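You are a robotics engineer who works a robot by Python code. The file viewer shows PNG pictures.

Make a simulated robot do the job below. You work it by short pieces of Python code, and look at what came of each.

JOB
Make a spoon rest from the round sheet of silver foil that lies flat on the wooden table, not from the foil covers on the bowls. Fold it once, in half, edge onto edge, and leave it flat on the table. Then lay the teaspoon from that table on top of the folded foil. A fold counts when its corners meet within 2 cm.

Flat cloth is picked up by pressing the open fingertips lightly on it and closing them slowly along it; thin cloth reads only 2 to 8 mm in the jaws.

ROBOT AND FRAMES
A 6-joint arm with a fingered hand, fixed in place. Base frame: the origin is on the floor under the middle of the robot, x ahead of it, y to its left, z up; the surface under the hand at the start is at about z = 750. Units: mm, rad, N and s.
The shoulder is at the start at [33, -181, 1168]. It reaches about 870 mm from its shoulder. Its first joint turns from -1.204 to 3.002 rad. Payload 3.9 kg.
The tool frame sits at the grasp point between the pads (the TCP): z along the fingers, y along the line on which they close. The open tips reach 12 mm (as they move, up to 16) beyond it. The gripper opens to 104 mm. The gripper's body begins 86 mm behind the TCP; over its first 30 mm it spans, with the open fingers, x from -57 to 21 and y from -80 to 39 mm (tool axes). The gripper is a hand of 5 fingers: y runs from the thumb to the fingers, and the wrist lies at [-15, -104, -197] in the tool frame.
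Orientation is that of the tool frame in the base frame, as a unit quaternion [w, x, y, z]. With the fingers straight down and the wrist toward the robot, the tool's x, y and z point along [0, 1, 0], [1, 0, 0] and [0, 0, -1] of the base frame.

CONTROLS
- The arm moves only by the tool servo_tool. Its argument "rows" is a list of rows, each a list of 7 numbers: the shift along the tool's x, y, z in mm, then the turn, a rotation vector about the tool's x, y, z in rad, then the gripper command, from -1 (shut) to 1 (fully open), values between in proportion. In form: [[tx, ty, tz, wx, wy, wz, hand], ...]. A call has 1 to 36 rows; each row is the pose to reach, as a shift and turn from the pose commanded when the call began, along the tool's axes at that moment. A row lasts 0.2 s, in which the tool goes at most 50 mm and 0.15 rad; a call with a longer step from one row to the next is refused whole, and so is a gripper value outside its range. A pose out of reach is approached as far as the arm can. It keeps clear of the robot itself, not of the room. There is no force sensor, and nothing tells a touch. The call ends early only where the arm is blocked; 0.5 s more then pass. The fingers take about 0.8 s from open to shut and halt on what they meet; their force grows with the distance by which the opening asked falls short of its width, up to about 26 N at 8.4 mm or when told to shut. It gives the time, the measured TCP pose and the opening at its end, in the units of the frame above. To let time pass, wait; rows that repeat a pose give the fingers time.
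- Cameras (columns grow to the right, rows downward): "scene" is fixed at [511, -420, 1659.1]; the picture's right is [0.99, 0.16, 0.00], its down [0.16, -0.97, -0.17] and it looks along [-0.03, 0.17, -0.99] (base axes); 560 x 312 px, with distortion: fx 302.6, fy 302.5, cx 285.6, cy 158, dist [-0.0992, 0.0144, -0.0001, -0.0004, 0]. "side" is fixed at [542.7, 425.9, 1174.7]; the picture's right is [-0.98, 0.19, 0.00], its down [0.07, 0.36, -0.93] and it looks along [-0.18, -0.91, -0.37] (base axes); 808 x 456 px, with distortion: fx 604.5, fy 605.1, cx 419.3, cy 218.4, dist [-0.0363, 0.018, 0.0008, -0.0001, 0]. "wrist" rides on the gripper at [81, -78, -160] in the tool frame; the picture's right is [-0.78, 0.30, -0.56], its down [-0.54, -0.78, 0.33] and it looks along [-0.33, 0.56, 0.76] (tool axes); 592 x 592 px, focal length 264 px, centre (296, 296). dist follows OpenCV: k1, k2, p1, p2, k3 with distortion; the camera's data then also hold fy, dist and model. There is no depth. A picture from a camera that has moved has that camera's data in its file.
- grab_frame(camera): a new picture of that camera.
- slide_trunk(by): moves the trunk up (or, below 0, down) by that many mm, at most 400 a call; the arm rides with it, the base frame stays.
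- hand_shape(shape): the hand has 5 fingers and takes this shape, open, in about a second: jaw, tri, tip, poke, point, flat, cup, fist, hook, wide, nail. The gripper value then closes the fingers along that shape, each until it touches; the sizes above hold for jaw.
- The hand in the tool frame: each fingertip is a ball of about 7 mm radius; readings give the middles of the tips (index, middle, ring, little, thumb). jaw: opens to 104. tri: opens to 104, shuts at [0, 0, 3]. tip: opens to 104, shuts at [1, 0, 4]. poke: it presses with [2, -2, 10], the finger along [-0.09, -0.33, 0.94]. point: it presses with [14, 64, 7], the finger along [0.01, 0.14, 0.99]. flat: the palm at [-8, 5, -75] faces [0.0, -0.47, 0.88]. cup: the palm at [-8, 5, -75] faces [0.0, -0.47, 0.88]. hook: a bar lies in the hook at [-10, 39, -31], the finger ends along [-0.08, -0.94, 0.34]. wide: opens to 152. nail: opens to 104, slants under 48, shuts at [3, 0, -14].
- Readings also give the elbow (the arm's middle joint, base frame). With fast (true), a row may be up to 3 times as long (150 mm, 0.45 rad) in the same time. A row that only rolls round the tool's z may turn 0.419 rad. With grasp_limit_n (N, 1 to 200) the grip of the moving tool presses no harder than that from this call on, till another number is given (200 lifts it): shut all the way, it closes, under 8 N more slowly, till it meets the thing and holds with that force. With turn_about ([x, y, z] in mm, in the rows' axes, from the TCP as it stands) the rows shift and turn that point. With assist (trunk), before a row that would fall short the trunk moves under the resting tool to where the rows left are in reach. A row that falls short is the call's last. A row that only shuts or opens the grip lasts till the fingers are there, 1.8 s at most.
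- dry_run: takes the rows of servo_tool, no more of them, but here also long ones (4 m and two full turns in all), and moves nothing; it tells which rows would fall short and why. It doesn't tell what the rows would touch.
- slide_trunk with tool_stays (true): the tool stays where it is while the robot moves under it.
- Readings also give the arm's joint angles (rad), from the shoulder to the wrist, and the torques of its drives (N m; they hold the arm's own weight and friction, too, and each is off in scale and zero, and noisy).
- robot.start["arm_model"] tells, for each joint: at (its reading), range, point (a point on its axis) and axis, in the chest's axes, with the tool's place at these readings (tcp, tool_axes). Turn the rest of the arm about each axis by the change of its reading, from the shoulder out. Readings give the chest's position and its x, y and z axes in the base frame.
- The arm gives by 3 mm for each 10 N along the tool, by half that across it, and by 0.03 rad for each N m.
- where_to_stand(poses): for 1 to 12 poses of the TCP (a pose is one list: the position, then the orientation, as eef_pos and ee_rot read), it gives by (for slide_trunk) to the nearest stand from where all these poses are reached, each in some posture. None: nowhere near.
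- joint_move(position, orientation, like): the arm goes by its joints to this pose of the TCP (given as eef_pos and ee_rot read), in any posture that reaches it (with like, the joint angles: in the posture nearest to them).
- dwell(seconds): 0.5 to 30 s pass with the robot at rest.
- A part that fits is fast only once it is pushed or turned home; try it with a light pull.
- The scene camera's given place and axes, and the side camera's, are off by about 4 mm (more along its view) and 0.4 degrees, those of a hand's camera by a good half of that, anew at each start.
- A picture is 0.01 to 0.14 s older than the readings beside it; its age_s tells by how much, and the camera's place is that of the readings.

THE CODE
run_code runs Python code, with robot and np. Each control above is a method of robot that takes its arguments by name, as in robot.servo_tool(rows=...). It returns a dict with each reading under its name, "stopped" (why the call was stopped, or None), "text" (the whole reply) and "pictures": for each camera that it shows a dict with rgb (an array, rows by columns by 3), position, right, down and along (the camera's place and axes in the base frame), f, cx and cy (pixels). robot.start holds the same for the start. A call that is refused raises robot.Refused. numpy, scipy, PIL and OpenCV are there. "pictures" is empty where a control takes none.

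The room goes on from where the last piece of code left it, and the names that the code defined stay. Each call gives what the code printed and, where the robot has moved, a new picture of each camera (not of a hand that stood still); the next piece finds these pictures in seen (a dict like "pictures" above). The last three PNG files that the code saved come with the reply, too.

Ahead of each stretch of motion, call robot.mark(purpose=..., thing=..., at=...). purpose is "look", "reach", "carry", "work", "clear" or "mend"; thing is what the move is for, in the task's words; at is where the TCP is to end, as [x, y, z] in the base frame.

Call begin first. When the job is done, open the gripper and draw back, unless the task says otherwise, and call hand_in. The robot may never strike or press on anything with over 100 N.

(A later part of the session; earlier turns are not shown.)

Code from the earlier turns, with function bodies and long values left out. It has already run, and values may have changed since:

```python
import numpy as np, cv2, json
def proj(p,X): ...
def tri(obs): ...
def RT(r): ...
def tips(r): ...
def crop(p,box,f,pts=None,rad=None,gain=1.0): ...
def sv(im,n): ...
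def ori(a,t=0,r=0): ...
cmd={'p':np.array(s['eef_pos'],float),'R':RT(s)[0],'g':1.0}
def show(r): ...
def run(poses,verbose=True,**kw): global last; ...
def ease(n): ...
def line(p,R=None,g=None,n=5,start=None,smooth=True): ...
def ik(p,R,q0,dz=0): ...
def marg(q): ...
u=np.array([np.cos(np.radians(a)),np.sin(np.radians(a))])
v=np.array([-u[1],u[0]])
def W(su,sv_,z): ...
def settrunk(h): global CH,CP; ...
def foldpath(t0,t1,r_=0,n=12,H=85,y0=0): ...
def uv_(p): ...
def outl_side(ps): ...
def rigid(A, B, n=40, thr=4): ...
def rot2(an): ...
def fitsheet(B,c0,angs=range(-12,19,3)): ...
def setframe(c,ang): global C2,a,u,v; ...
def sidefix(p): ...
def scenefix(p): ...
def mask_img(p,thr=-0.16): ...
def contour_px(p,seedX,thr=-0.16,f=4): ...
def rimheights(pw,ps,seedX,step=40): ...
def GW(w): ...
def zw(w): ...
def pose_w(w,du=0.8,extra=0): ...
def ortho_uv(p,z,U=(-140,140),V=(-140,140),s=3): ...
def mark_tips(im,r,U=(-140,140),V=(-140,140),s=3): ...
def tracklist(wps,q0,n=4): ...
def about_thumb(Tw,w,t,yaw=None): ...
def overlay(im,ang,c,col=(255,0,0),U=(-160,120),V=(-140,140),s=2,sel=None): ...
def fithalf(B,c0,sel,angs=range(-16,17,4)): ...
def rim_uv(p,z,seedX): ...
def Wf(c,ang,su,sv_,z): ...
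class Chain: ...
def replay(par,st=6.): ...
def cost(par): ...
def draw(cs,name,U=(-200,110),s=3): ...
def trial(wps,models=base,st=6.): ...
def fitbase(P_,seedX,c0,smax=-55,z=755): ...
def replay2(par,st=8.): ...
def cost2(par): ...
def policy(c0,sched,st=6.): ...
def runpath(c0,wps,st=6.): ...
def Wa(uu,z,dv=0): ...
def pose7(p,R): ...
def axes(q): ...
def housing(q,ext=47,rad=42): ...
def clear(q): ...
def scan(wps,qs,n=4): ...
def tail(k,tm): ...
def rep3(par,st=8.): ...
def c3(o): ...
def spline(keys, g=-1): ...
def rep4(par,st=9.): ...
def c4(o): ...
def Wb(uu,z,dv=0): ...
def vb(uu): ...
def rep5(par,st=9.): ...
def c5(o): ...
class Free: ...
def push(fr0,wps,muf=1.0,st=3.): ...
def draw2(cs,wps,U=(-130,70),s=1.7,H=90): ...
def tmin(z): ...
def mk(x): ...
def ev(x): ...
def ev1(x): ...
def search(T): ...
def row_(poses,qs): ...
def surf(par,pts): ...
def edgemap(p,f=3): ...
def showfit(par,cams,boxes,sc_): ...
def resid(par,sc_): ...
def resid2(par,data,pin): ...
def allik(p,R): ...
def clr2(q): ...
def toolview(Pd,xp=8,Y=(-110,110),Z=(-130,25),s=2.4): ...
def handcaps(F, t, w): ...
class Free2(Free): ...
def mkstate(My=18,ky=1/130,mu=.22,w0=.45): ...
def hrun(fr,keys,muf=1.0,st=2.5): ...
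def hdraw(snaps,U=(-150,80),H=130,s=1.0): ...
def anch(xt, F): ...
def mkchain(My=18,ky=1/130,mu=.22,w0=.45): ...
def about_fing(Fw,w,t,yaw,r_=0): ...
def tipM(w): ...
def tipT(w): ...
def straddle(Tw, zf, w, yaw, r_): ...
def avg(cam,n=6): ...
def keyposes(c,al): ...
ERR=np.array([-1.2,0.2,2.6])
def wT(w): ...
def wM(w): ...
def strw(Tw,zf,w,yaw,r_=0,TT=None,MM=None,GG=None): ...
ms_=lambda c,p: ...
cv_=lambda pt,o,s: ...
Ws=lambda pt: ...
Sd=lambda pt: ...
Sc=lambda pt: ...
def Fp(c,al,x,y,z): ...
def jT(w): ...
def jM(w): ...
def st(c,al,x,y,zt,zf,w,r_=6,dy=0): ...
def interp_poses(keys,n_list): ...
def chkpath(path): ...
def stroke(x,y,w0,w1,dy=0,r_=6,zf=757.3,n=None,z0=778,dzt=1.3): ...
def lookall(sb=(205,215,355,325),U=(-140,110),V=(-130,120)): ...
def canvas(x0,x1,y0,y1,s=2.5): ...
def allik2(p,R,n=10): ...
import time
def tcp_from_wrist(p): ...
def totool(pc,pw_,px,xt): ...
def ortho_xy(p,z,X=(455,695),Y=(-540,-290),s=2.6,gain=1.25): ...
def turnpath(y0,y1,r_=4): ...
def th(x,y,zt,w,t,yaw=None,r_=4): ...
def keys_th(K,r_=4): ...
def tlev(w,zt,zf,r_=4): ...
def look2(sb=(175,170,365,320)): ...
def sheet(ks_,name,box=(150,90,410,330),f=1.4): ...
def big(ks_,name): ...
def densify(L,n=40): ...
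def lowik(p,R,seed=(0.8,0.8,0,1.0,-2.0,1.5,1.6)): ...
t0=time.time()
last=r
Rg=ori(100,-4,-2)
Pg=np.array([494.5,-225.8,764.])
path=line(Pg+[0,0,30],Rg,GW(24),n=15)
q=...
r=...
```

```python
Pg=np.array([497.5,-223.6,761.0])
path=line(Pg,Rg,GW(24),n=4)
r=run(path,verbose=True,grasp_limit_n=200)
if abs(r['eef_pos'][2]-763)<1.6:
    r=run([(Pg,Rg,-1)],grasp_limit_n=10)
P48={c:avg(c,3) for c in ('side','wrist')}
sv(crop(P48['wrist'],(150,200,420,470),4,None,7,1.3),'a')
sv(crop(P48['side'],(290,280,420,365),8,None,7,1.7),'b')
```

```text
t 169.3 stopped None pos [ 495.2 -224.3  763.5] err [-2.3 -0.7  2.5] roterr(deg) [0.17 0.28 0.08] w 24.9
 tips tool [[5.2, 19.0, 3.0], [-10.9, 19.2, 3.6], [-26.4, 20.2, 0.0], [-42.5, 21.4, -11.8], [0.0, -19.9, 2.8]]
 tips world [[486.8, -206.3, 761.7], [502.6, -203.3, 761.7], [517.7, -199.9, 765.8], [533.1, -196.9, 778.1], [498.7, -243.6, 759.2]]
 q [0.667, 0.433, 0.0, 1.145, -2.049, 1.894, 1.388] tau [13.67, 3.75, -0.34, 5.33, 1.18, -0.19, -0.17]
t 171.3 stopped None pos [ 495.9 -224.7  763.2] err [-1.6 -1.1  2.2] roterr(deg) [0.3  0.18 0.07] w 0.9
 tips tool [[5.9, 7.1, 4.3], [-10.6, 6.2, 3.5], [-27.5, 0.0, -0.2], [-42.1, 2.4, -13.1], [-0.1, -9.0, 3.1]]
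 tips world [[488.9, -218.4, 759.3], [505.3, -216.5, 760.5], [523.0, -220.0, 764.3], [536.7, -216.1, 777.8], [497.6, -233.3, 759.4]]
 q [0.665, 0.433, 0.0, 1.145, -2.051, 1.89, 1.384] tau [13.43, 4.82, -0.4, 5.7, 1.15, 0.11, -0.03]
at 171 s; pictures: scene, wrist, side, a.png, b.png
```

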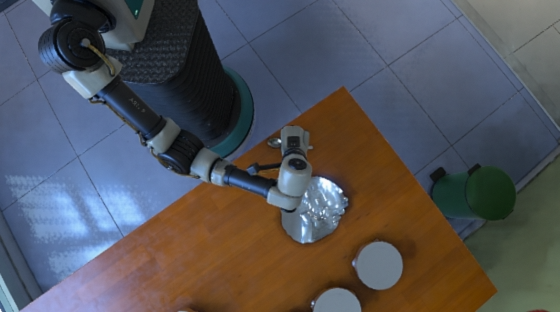

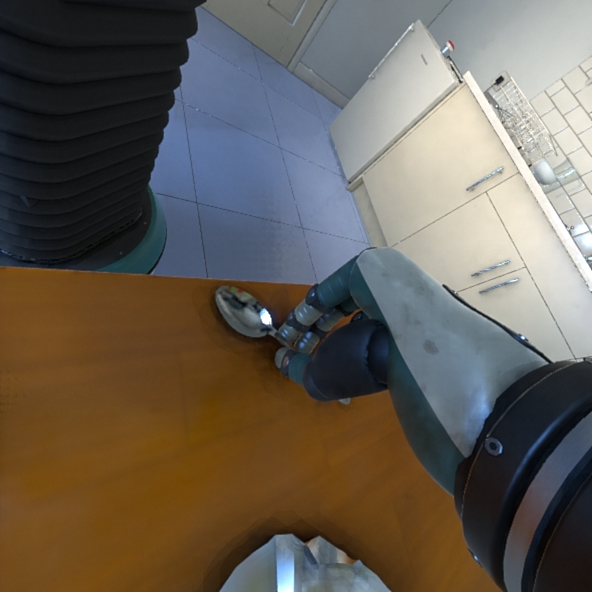

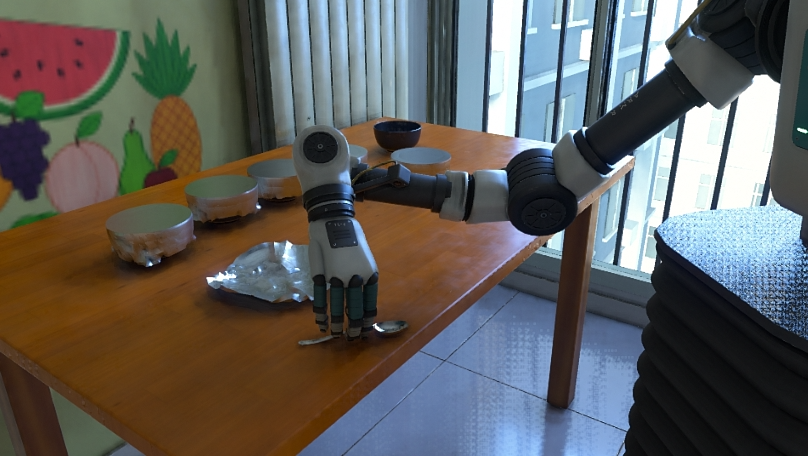

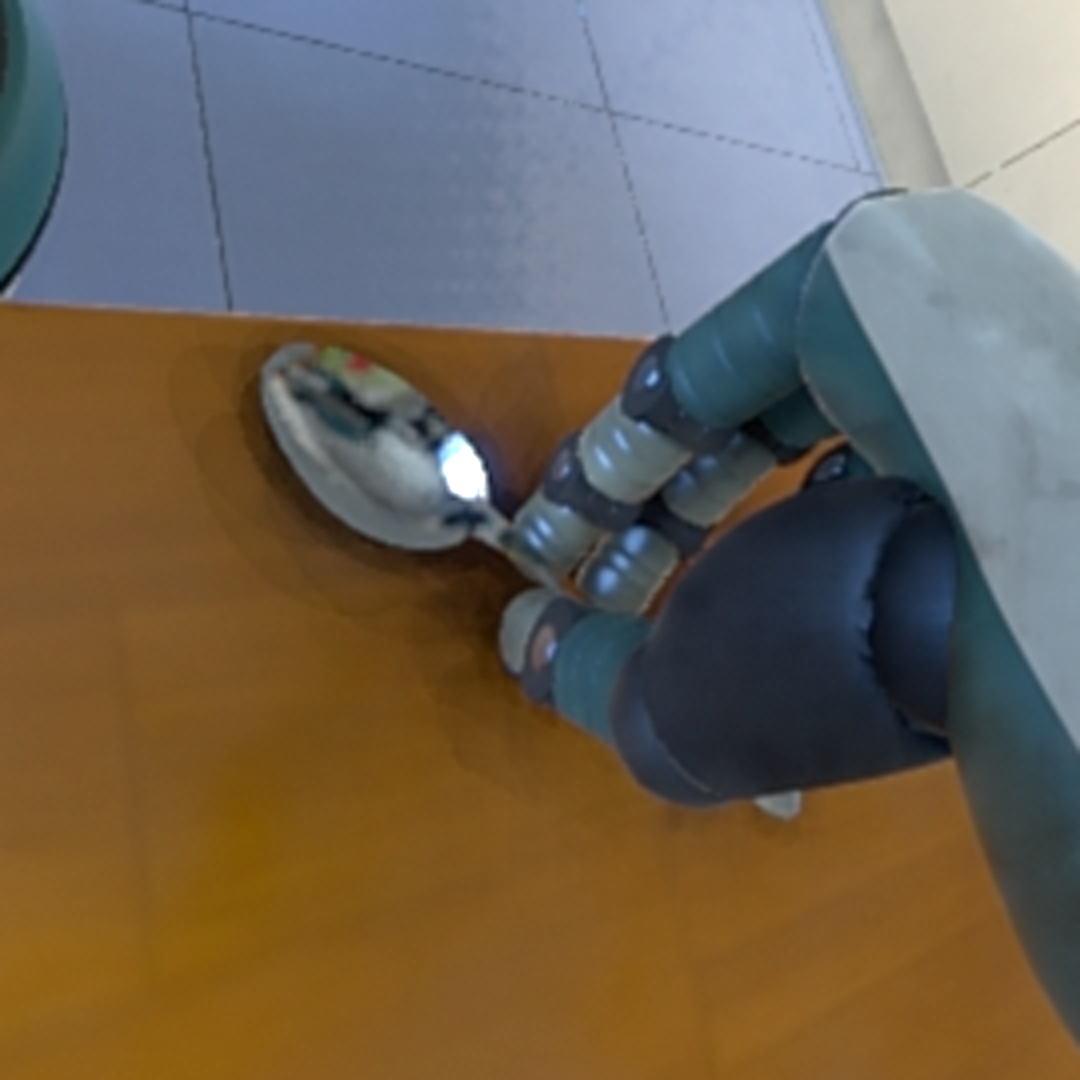

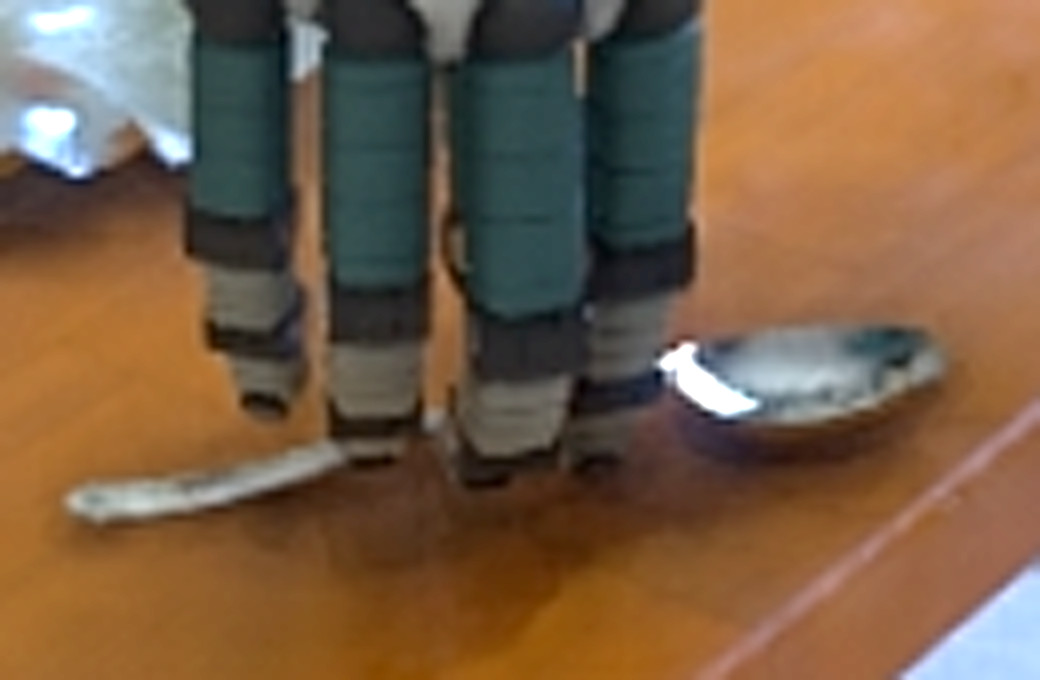

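```python
def spoon_obs(Pn,es,ew,ts,tw,sb,sf,wb,wf):
    f=lambda p,b,k:np.array(p)/k-.5+b
    return [tri([(sidefix(Pn['side']),[f(s_,sb,sf)]),(Pn['wrist'],[f(w_,wb,wf)])]) for s_,w_ in((es,ew),(ts,tw))]
print(spoon_obs(P48,(68,503),(798,812),(945,362),(272,358),[290,280],8,[150,200],4))
path=[(Pg+[0,0,dz],Rg,-1) for dz in (6,14,24,34)]
robot.mark(purpose='carry',thing='teaspoon',at=[465,-420,768])
r=run(path,grasp_limit_n=10)
P49={c:avg(c,3) for c in ('side','wrist','scene')}
sv(crop(P49['wrist'],(150,200,420,470),4,None,7,1.3),'a')
sv(crop(P49['side'],(290,260,420,345),8,None,7,1.7),'b')
```

```text
[(array([ 569.56, -221.59,  753.07]), [0.4, 0.4]), (array([ 430.34, -226.55,  758.84]), [0.8, 0.8])]
t 172.6 stopped None pos [ 496.2 -224.3  796.8] err [-1.3 -0.7  1.8] roterr(deg) [0.17 0.28 0.08] w 0.1
 tips tool [[6.1, 4.4, 2.7], [-10.7, 3.9, 3.1], [-26.7, 0.4, -1.1], [-42.4, 2.3, -12.5], [1.6, -6.3, 2.2]]
 tips world [[489.5, -220.8, 794.2], [506.1, -218.4, 794.3], [522.4, -219.4, 798.7], [537.3, -215.7, 810.7], [495.8, -230.6, 794.1]]
 q [0.702, 0.445, 0.0, 1.197, -2.019, 1.946, 1.459] tau [15.48, 4.25, -0.31, 6.75, 1.61, 0.07, -0.04]
at 173 s; pictures: scene, wrist, side, a.png, b.png
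```

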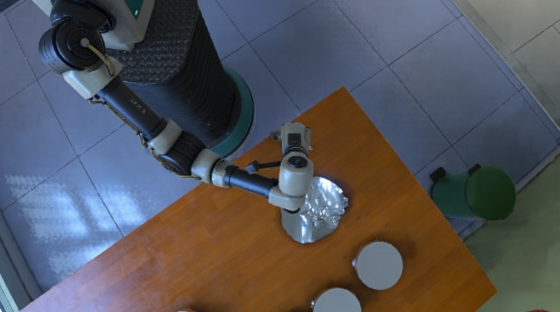

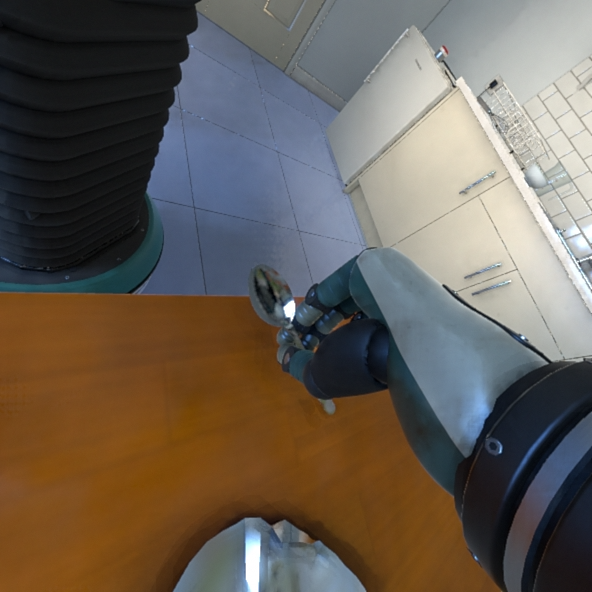

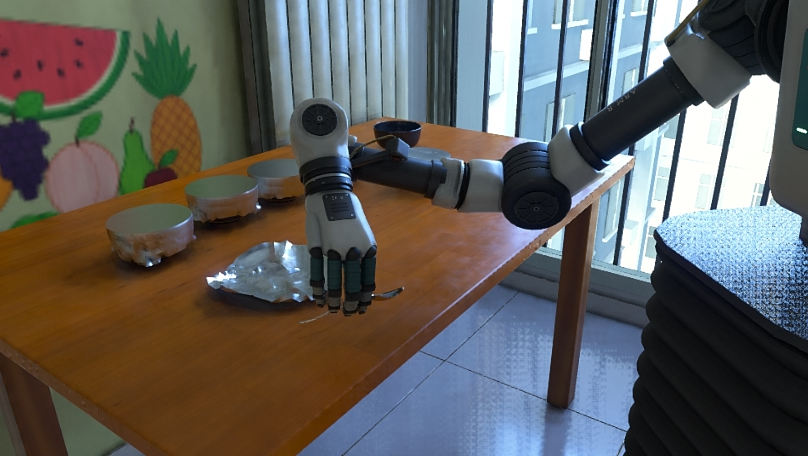

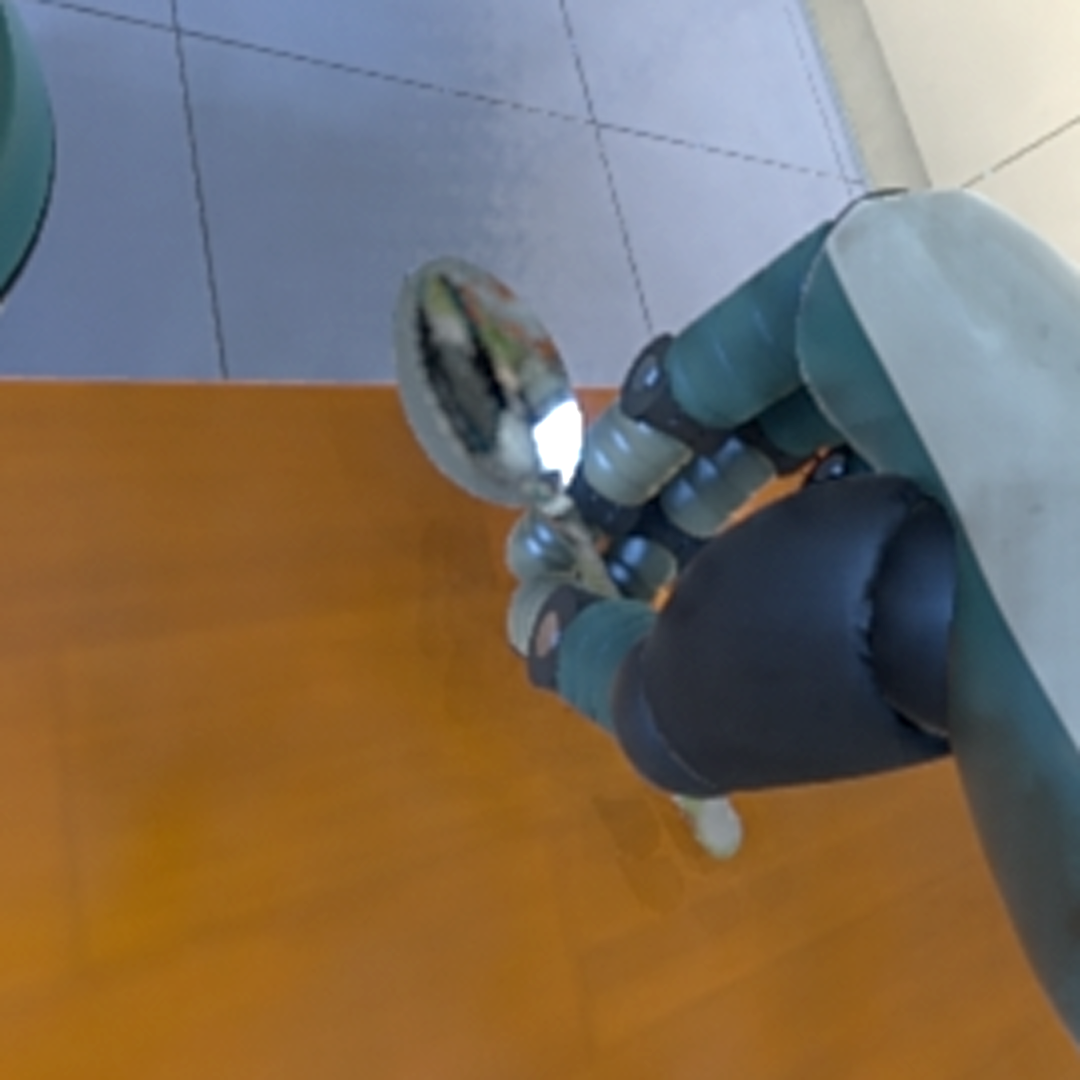

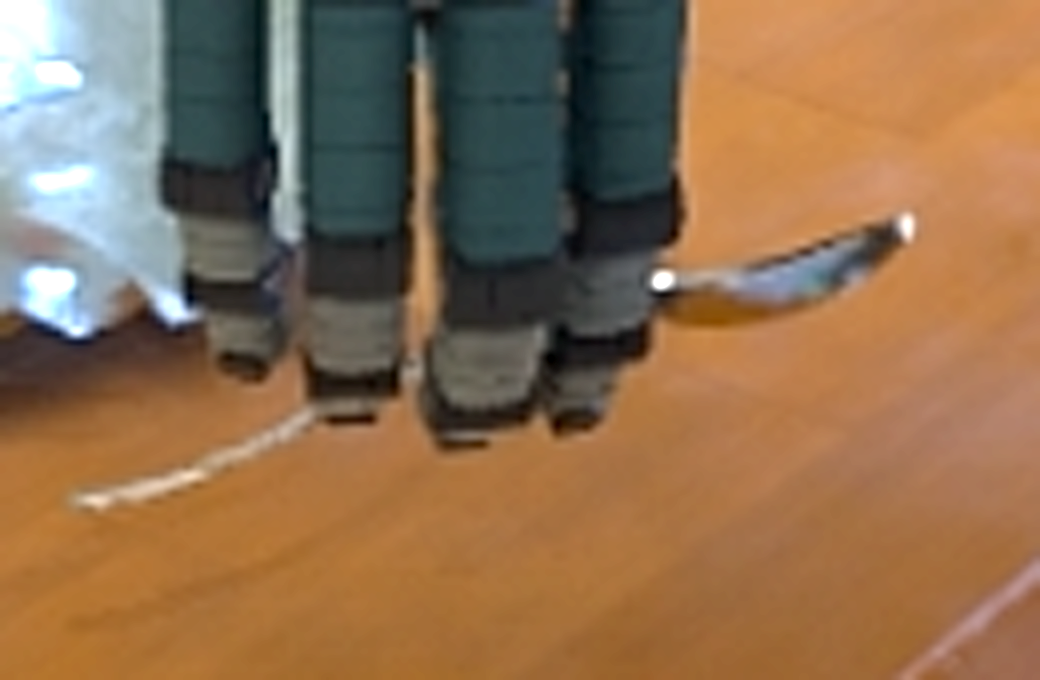

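```python
ob=spoon_obs(P49,(70,500),(727,852),(910,222),(436,260),[290,260],8,[150,200],4);print(ob)
Rh,ph=RT(last)
SE=Rh.inv().apply(ob[0][0]-ph);ST=Rh.inv().apply(ob[1][0]-ph);print('tool',SE,ST,np.linalg.norm(SE-ST))
d=ob[0][0]-ob[1][0];print('dir',np.degrees(np.arctan2(d[1],d[0])),'pitch',np.degrees(np.arctan2(d[2],np.hypot(*d[:2]))))
sv(crop(P49['scene'],(255,110,335,170),10,None,7,1.5),'a')
```

```text
[(array([ 567.1 , -234.02,  774.02]), [0.1, 0.1]), (array([ 438.58, -212.32,  821.36]), [0.1, 0.1])]
tool [-67.44 -23.57  23.18] [ 53.92  23.6  -24.54] 138.6753036073354
dir -9.58160358852609 pitch -19.95983105479544
at 173 s; pictures: a.png
```

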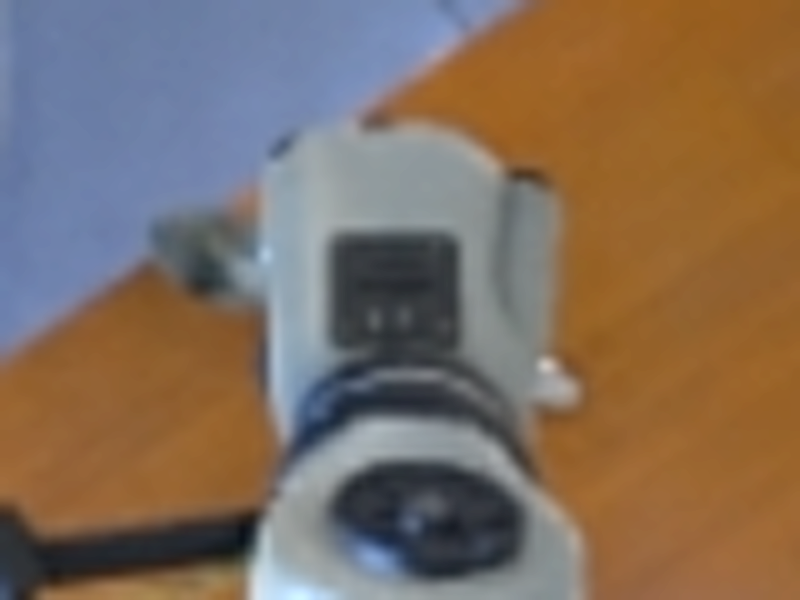

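```python
TT=np.array(last['fingertips'])
for yaw,t,r_ in [(95,8,-14),(95,14,-14),(100,14,-16),(90,18,-14),(105,10,-16)]:
    R=ori(yaw,t,r_);E=W(-62,-10,756);p=E-R.apply(SE)
    d=R.apply(SE-ST);q,e=lowik(p,R)
    print(yaw,t,r_,np.round(p),'dir',round(np.degrees(np.arctan2(d[1],d[0]))),'pitch',round(np.degrees(np.arctan2(d[2],np.hypot(*d[:2])))),q,round(e,1),round(marg(q),2),np.round(clr2(q)))
    print(np.round(uv_(p+R.apply(TT))).tolist(),np.round(uv_(p+R.apply(ST))))
```

```text
95 8 -14 [ 460. -419.  759.] dir -16 pitch -4 [ 0.44  0.88  0.    1.16 -1.77  1.62  1.1 ] 0.0 0.39 [142. 127.]
[[-124.0, 42.0, 754.0], [-109.0, 37.0, 758.0], [-96.0, 30.0, 766.0], [-83.0, 29.0, 781.0], [-124.0, 31.0, 757.0]] [[-167.   80.  766.]]
95 14 -14 [ 460. -419.  756.] dir -16 pitch -2 [ 0.41  0.88  0.    1.26 -1.85  1.59  1.15] 0.0 0.42 [153. 126.]
[[-124.0, 42.0, 751.0], [-109.0, 37.0, 755.0], [-96.0, 31.0, 763.0], [-82.0, 31.0, 777.0], [-124.0, 31.0, 755.0]] [[-166.   81.  761.]]
100 14 -16 [ 459. -426.  754.] dir -11 pitch 0 [ 0.4   0.89  0.    1.23 -1.82  1.59  1.02] 0.0 0.42 [148. 128.]
[[-129.0, 36.0, 749.0], [-113.0, 32.0, 753.0], [-100.0, 27.0, 762.0], [-87.0, 29.0, 776.0], [-127.0, 25.0, 753.0]] [[-175.   71.  757.]]
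90 18 -14 [ 462. -413.  755.] dir -21 pitch -1 [ 0.38  0.87  0.    1.34 -1.93  1.54  1.3 ] 0.0 0.47 [161. 122.]
[[-120.0, 47.0, 749.0], [-105.0, 41.0, 753.0], [-92.0, 34.0, 762.0], [-78.0, 34.0, 775.0], [-120.0, 36.0, 754.0]] [[-158.   90.  758.]]
105 10 -16 [ 458. -433.  756.] dir -6 pitch -2 [ 0.47  0.88  0.    1.11 -1.8   1.68  0.88] 0.0 0.33 [142. 130.]
[[-132.0, 30.0, 751.0], [-116.0, 28.0, 755.0], [-103.0, 23.0, 764.0], [-90.0, 26.0, 778.0], [-130.0, 19.0, 754.0]] [[-181.   60.  760.]]
at 173 s; pictures: none, as the robot has not moved
```

```python
Rp=ori(104,6,-10);Pp=W(-62,-8,756)-Rp.apply(SE)
print(Pp,np.round(uv_(Pp+Rp.apply(TT))).tolist(),np.round(uv_(Pp+Rp.apply(ST))))
path=line(Pp-ERR+[0,0,34],Rp,-1,n=11)
path=[(p+[0,0,12*np.sin(np.pi*k)],R,g) for (p,R,g),k in zip(path,ease(11))]
print([round((p+R.apply(SE))[2]) for p,R,g in path])
if chkpath(path):
    robot.mark(purpose='carry',thing='teaspoon',at=Pp.tolist())
    r=run(path,grasp_limit_n=10)
    P50={c:avg(c,3) for c in ('side','wrist','scene')}
    sv(crop(P50['wrist'],(150,220,450,560),3,None,7,1.3),'a')
    sv(crop(P50['side'],(280,205,440,310),7,None,7,1.7),'b')
    sv(np.hstack([ortho_uv(P50['wrist'],770,(-190,60),(-125,125),2.6),ortho_uv(scenefix(P50['scene']),770,(-130,135),(-125,125),2.6)]),'c')
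```

```text
[ 457.89 -428.62  764.59] [[-131.0, 35.0, 760.0], [-115.0, 31.0, 763.0], [-101.0, 26.0, 770.0], [-87.0, 26.0, 784.0], [-129.0, 23.0, 763.0]] [[-178.   65.  777.]]
[774, 777, 782, 787, 791, 793, 793, 791, 789, 788, 787]
11 step 28 0.032 clear [88.0, 102.0, 125.0, 141.0, 142.0] every row is in reach
t 175.3 stopped None pos [ 456.5 -430.7  795.1] err [-2.59 -1.88 -0.89] roterr(deg) [0.11 0.11 0.15] w 0.1
 tips tool [[6.8, 3.6, 3.5], [-11.2, 3.7, 4.3], [-27.0, 0.6, -0.1], [-42.2, 1.1, -11.9], [1.1, -6.1, 2.4]]
 tips world [[449.8, -429.2, 790.1], [467.1, -424.5, 792.4], [482.0, -423.2, 799.8], [494.1, -418.1, 813.9], [457.4, -437.0, 793.2]]
 q [0.597, 0.859, 0.0, 1.066, -1.85, 1.866, 0.998] tau [12.57, 9.9, -0.31, 5.33, 1.47, 0.1, -0.03]
at 175 s; pictures: scene, wrist, side, a.png, b.png, c.png
```

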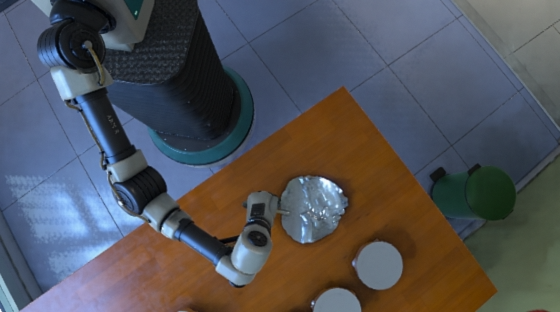

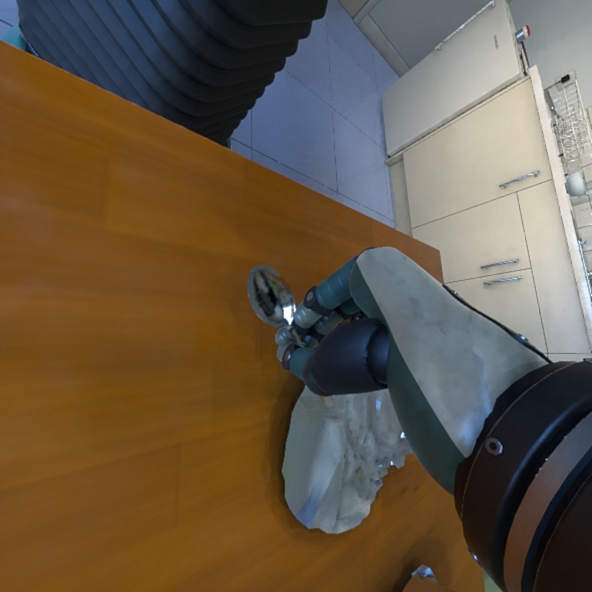

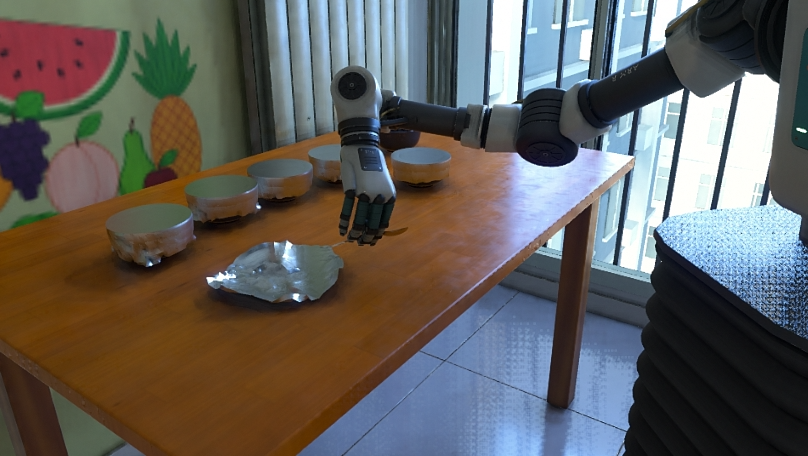

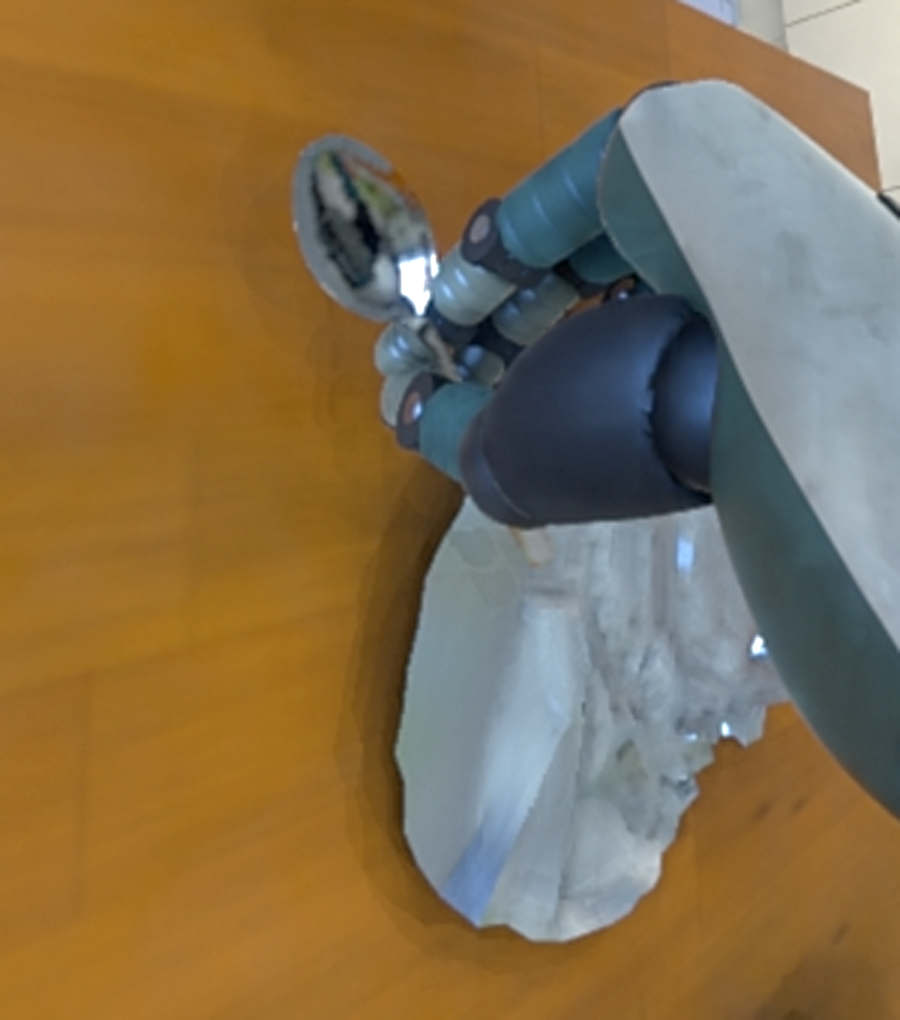

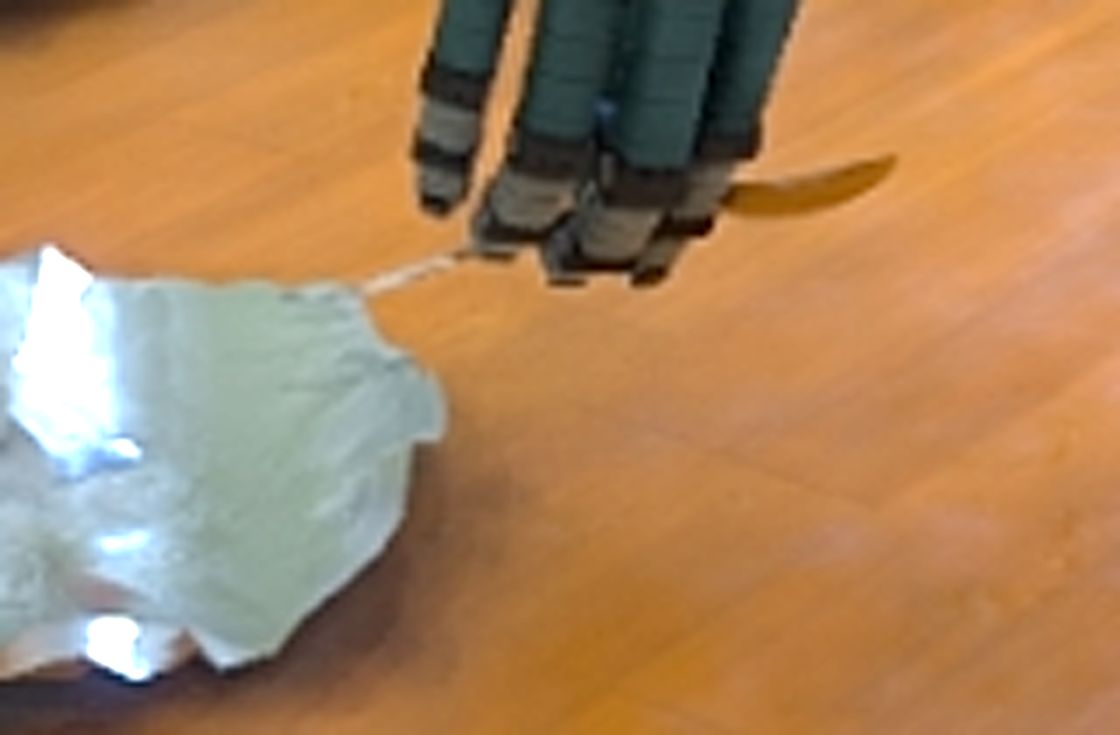

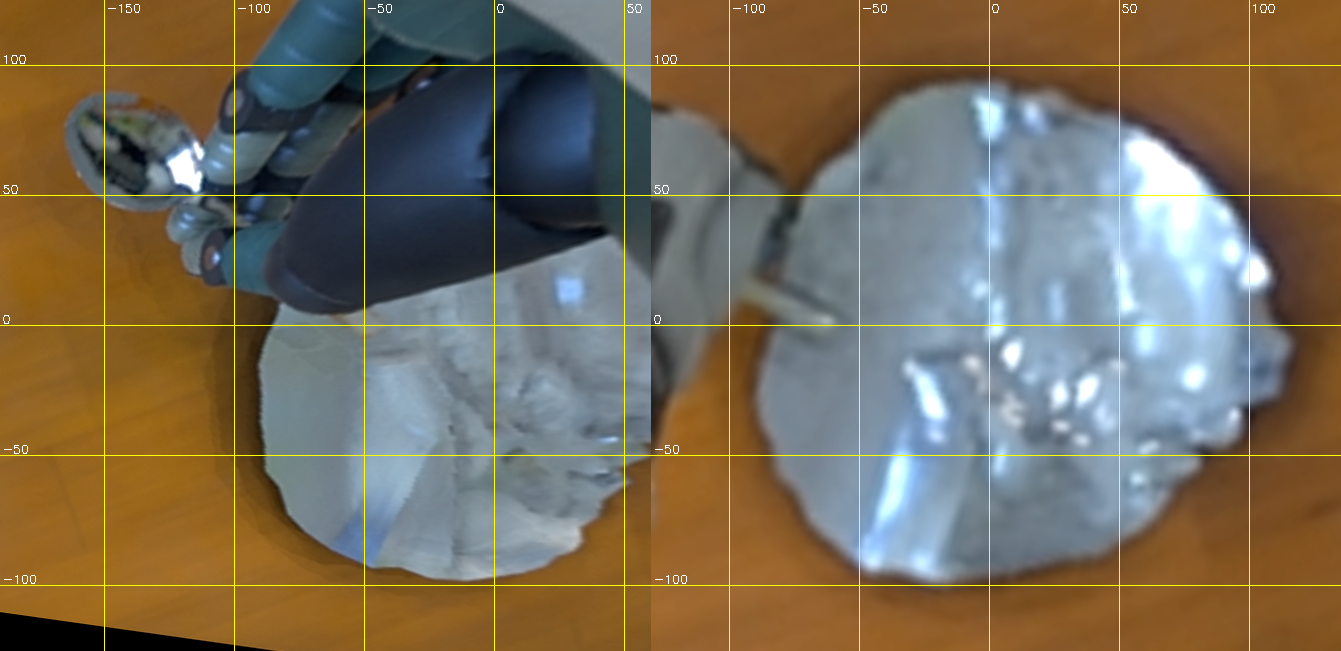

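```python
Pp2=np.r_[cmd['p'][:2]+3*u-7*v,763.3]
path=line(Pp2,Rp,-1,n=6)
robot.mark(purpose='carry',thing='teaspoon',at=Pp2.tolist())
r=run(path,grasp_limit_n=10)
P51={c:avg(c,3) for c in ('side','wrist','scene')}
sv(crop(P51['wrist'],(150,220,450,560),3,None,7,1.3),'a')
sv(crop(P51['side'],(195,205,425,315),5,None,7,1.7),'b')
sv(ortho_uv(scenefix(P51['scene']),765,(-190,135),(-125,125),3),'c')
```

```text
t 176.9 stopped None pos [ 463.6 -434.2  764.9] err [-1.17 -0.3   1.6 ] roterr(deg) [0.12 0.1  0.03] w 0.1
 tips tool [[6.0, 4.1, 4.2], [-11.0, 0.6, 2.4], [-27.6, 1.1, -1.0], [-41.7, 2.6, -11.9], [0.6, -4.5, 2.6]]
 tips world [[457.7, -432.0, 759.3], [474.4, -430.9, 764.4], [489.4, -426.0, 770.5], [500.4, -420.3, 783.4], [464.6, -438.8, 762.7]]
 q [0.607, 0.82, 0.0, 0.974, -1.909, 1.827, 0.92] tau [12.09, 10.04, -0.34, 5.62, 1.58, 0.14, -0.05]
at 177 s; pictures: scene, wrist, side, a.png, b.png, c.png
```

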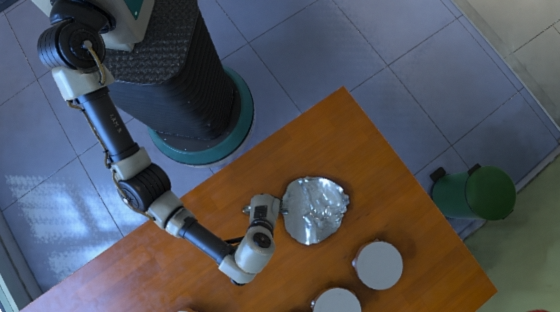

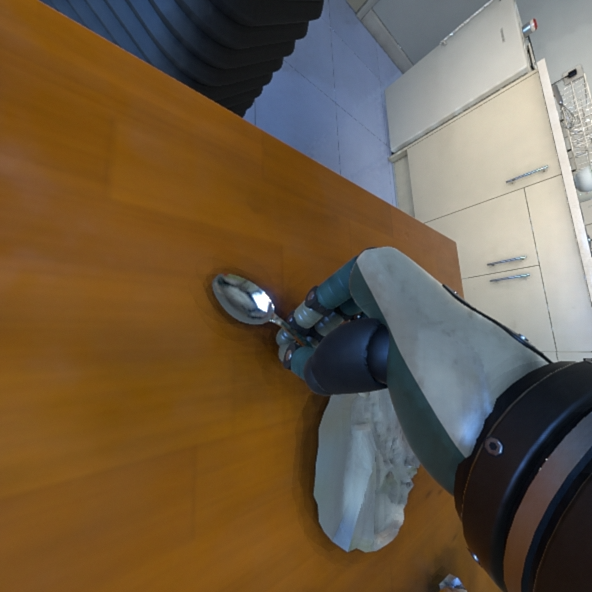

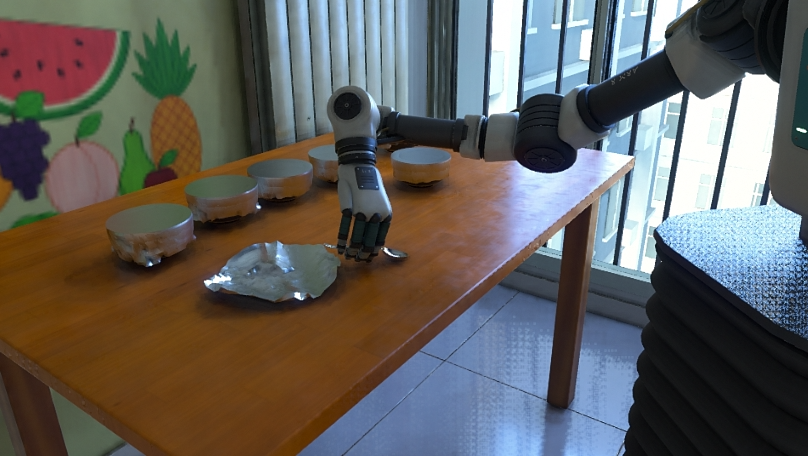

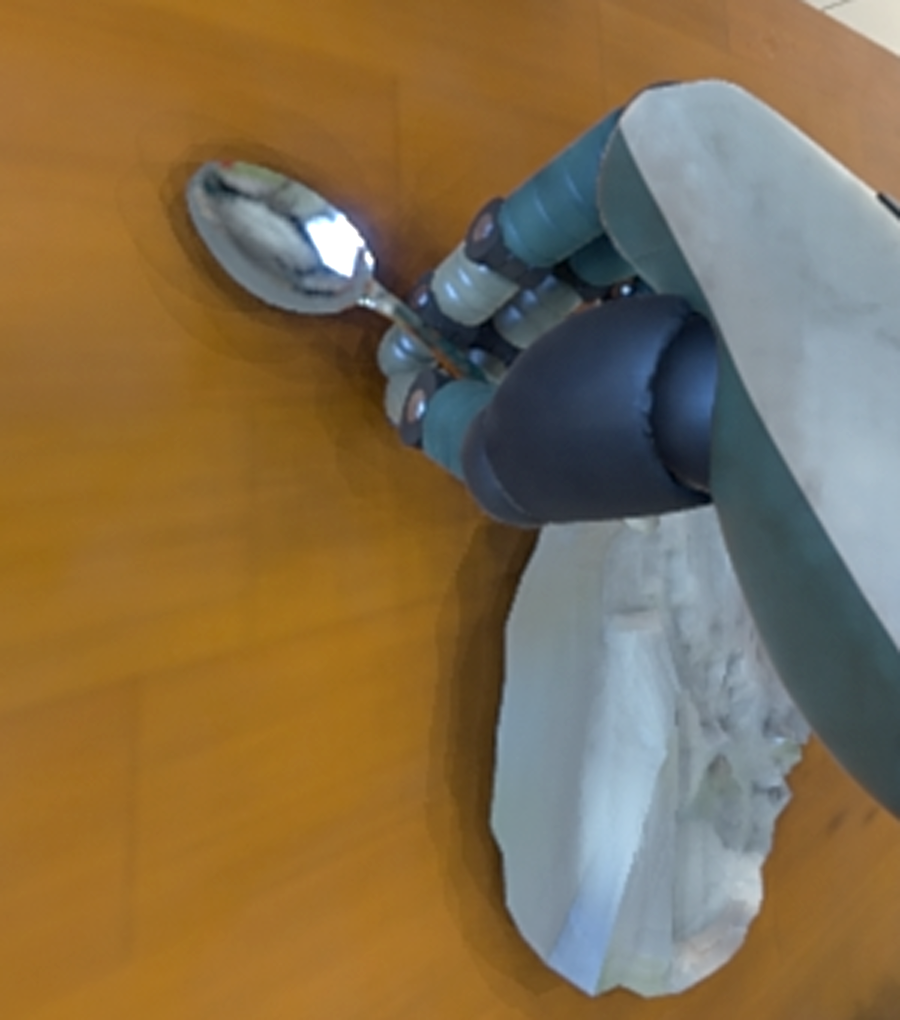

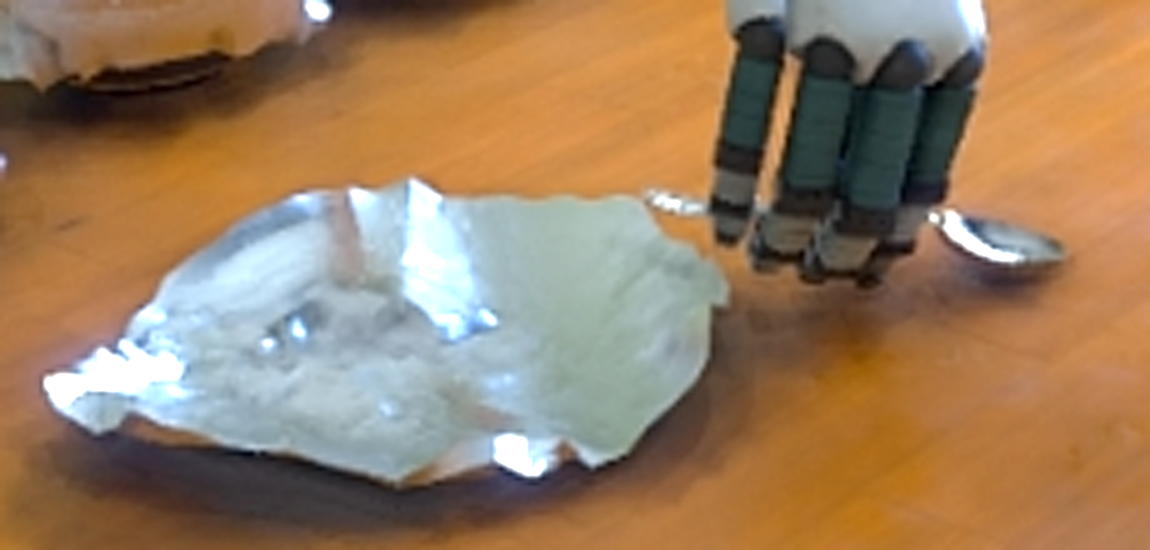

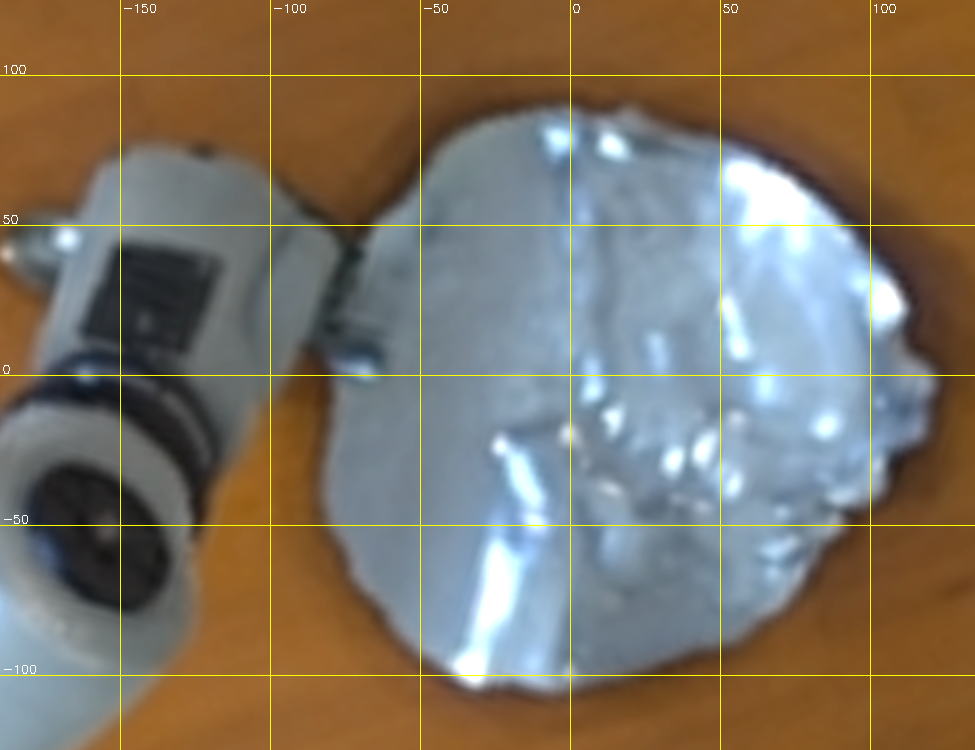

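```python
psd=sidefix(P51['side']);pcs=scenefix(P51['scene'])
e_sc=proj(pcs,W(-63,2,765))[0]
E=tri([(psd,[np.array((648,197))/5-.5+[195,205]]),(pcs,[e_sc])]);print(E,uv_(E[0]))
T_=tri([(psd,[np.array((1068,252))/5-.5+[195,205]]),(P51['wrist'],[np.array((192,180))/3-.5+[150,220]])]);print(T_,uv_(T_[0]))
N_=tri([(psd,[np.array((932,217))/5-.5+[195,205]]),(P51['wrist'],[np.array((372,292))/3-.5+[150,220]])]);print(N_,uv_(N_[0]))
print(uv_(tips(last)))
```

```text
(array([ 526.22, -426.65,  790.13]), [0.7, 0.7]) [[-63.69   2.5  790.13]]
(array([ 393.17, -441.75,  752.53]), [0.4, 0.4]) [[-190.66   45.04  752.53]]
(array([ 436.38, -435.4 ,  771.34]), [1.0, 1.0]) [[-148.81   32.54  771.34]]
[[-128.05   26.59  759.34]
 [-112.49   20.52  764.37]
 [ -96.79   18.64  770.5 ]
 [ -84.46   19.14  783.45]
 [-124.68   17.49  762.71]]
at 177 s; pictures: none, as the robot has not moved
```

```python
Pp3=cmd['p']+np.r_[7*u-11*v,0.3]
path=line(Pp3,Rp,-1,n=3)+[(Pp3,Rp,GW(w)) for w in (4,8,12,16)]
r=run(path,grasp_limit_n=10)
P52={c:avg(c,3) for c in ('side','wrist','scene')}
sv(crop(P52['wrist'],(150,220,450,560),3,None,7,1.3),'a')
sv(crop(P52['side'],(195,205,425,315),5,None,7,1.7),'b')
sv(ortho_uv(scenefix(P52['scene']),765,(-190,135),(-125,125),3),'c')
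```

```text
t 179.6 stopped None pos [ 472.7 -440.9  765.1] err [-3.06  0.01  1.5 ] roterr(deg) [0.12 0.1  0.03] w 17.0
 tips tool [[6.4, 13.1, 3.7], [-10.5, 14.4, 3.9], [-27.0, 15.6, -0.7], [-42.9, 17.1, -11.7], [0.5, -15.9, 3.0]]
 tips world [[464.2, -430.1, 759.0], [480.0, -424.5, 761.6], [494.5, -418.9, 768.8], [507.1, -412.8, 782.2], [476.6, -456.5, 763.7]]
 q [0.674, 0.799, 0.0, 0.892, -1.965, 1.838, 0.874] tau [12.93, 9.5, -0.36, 5.26, 1.48, 0.19, -0.07]
at 180 s; pictures: scene, wrist, side, a.png, b.png, c.png
```

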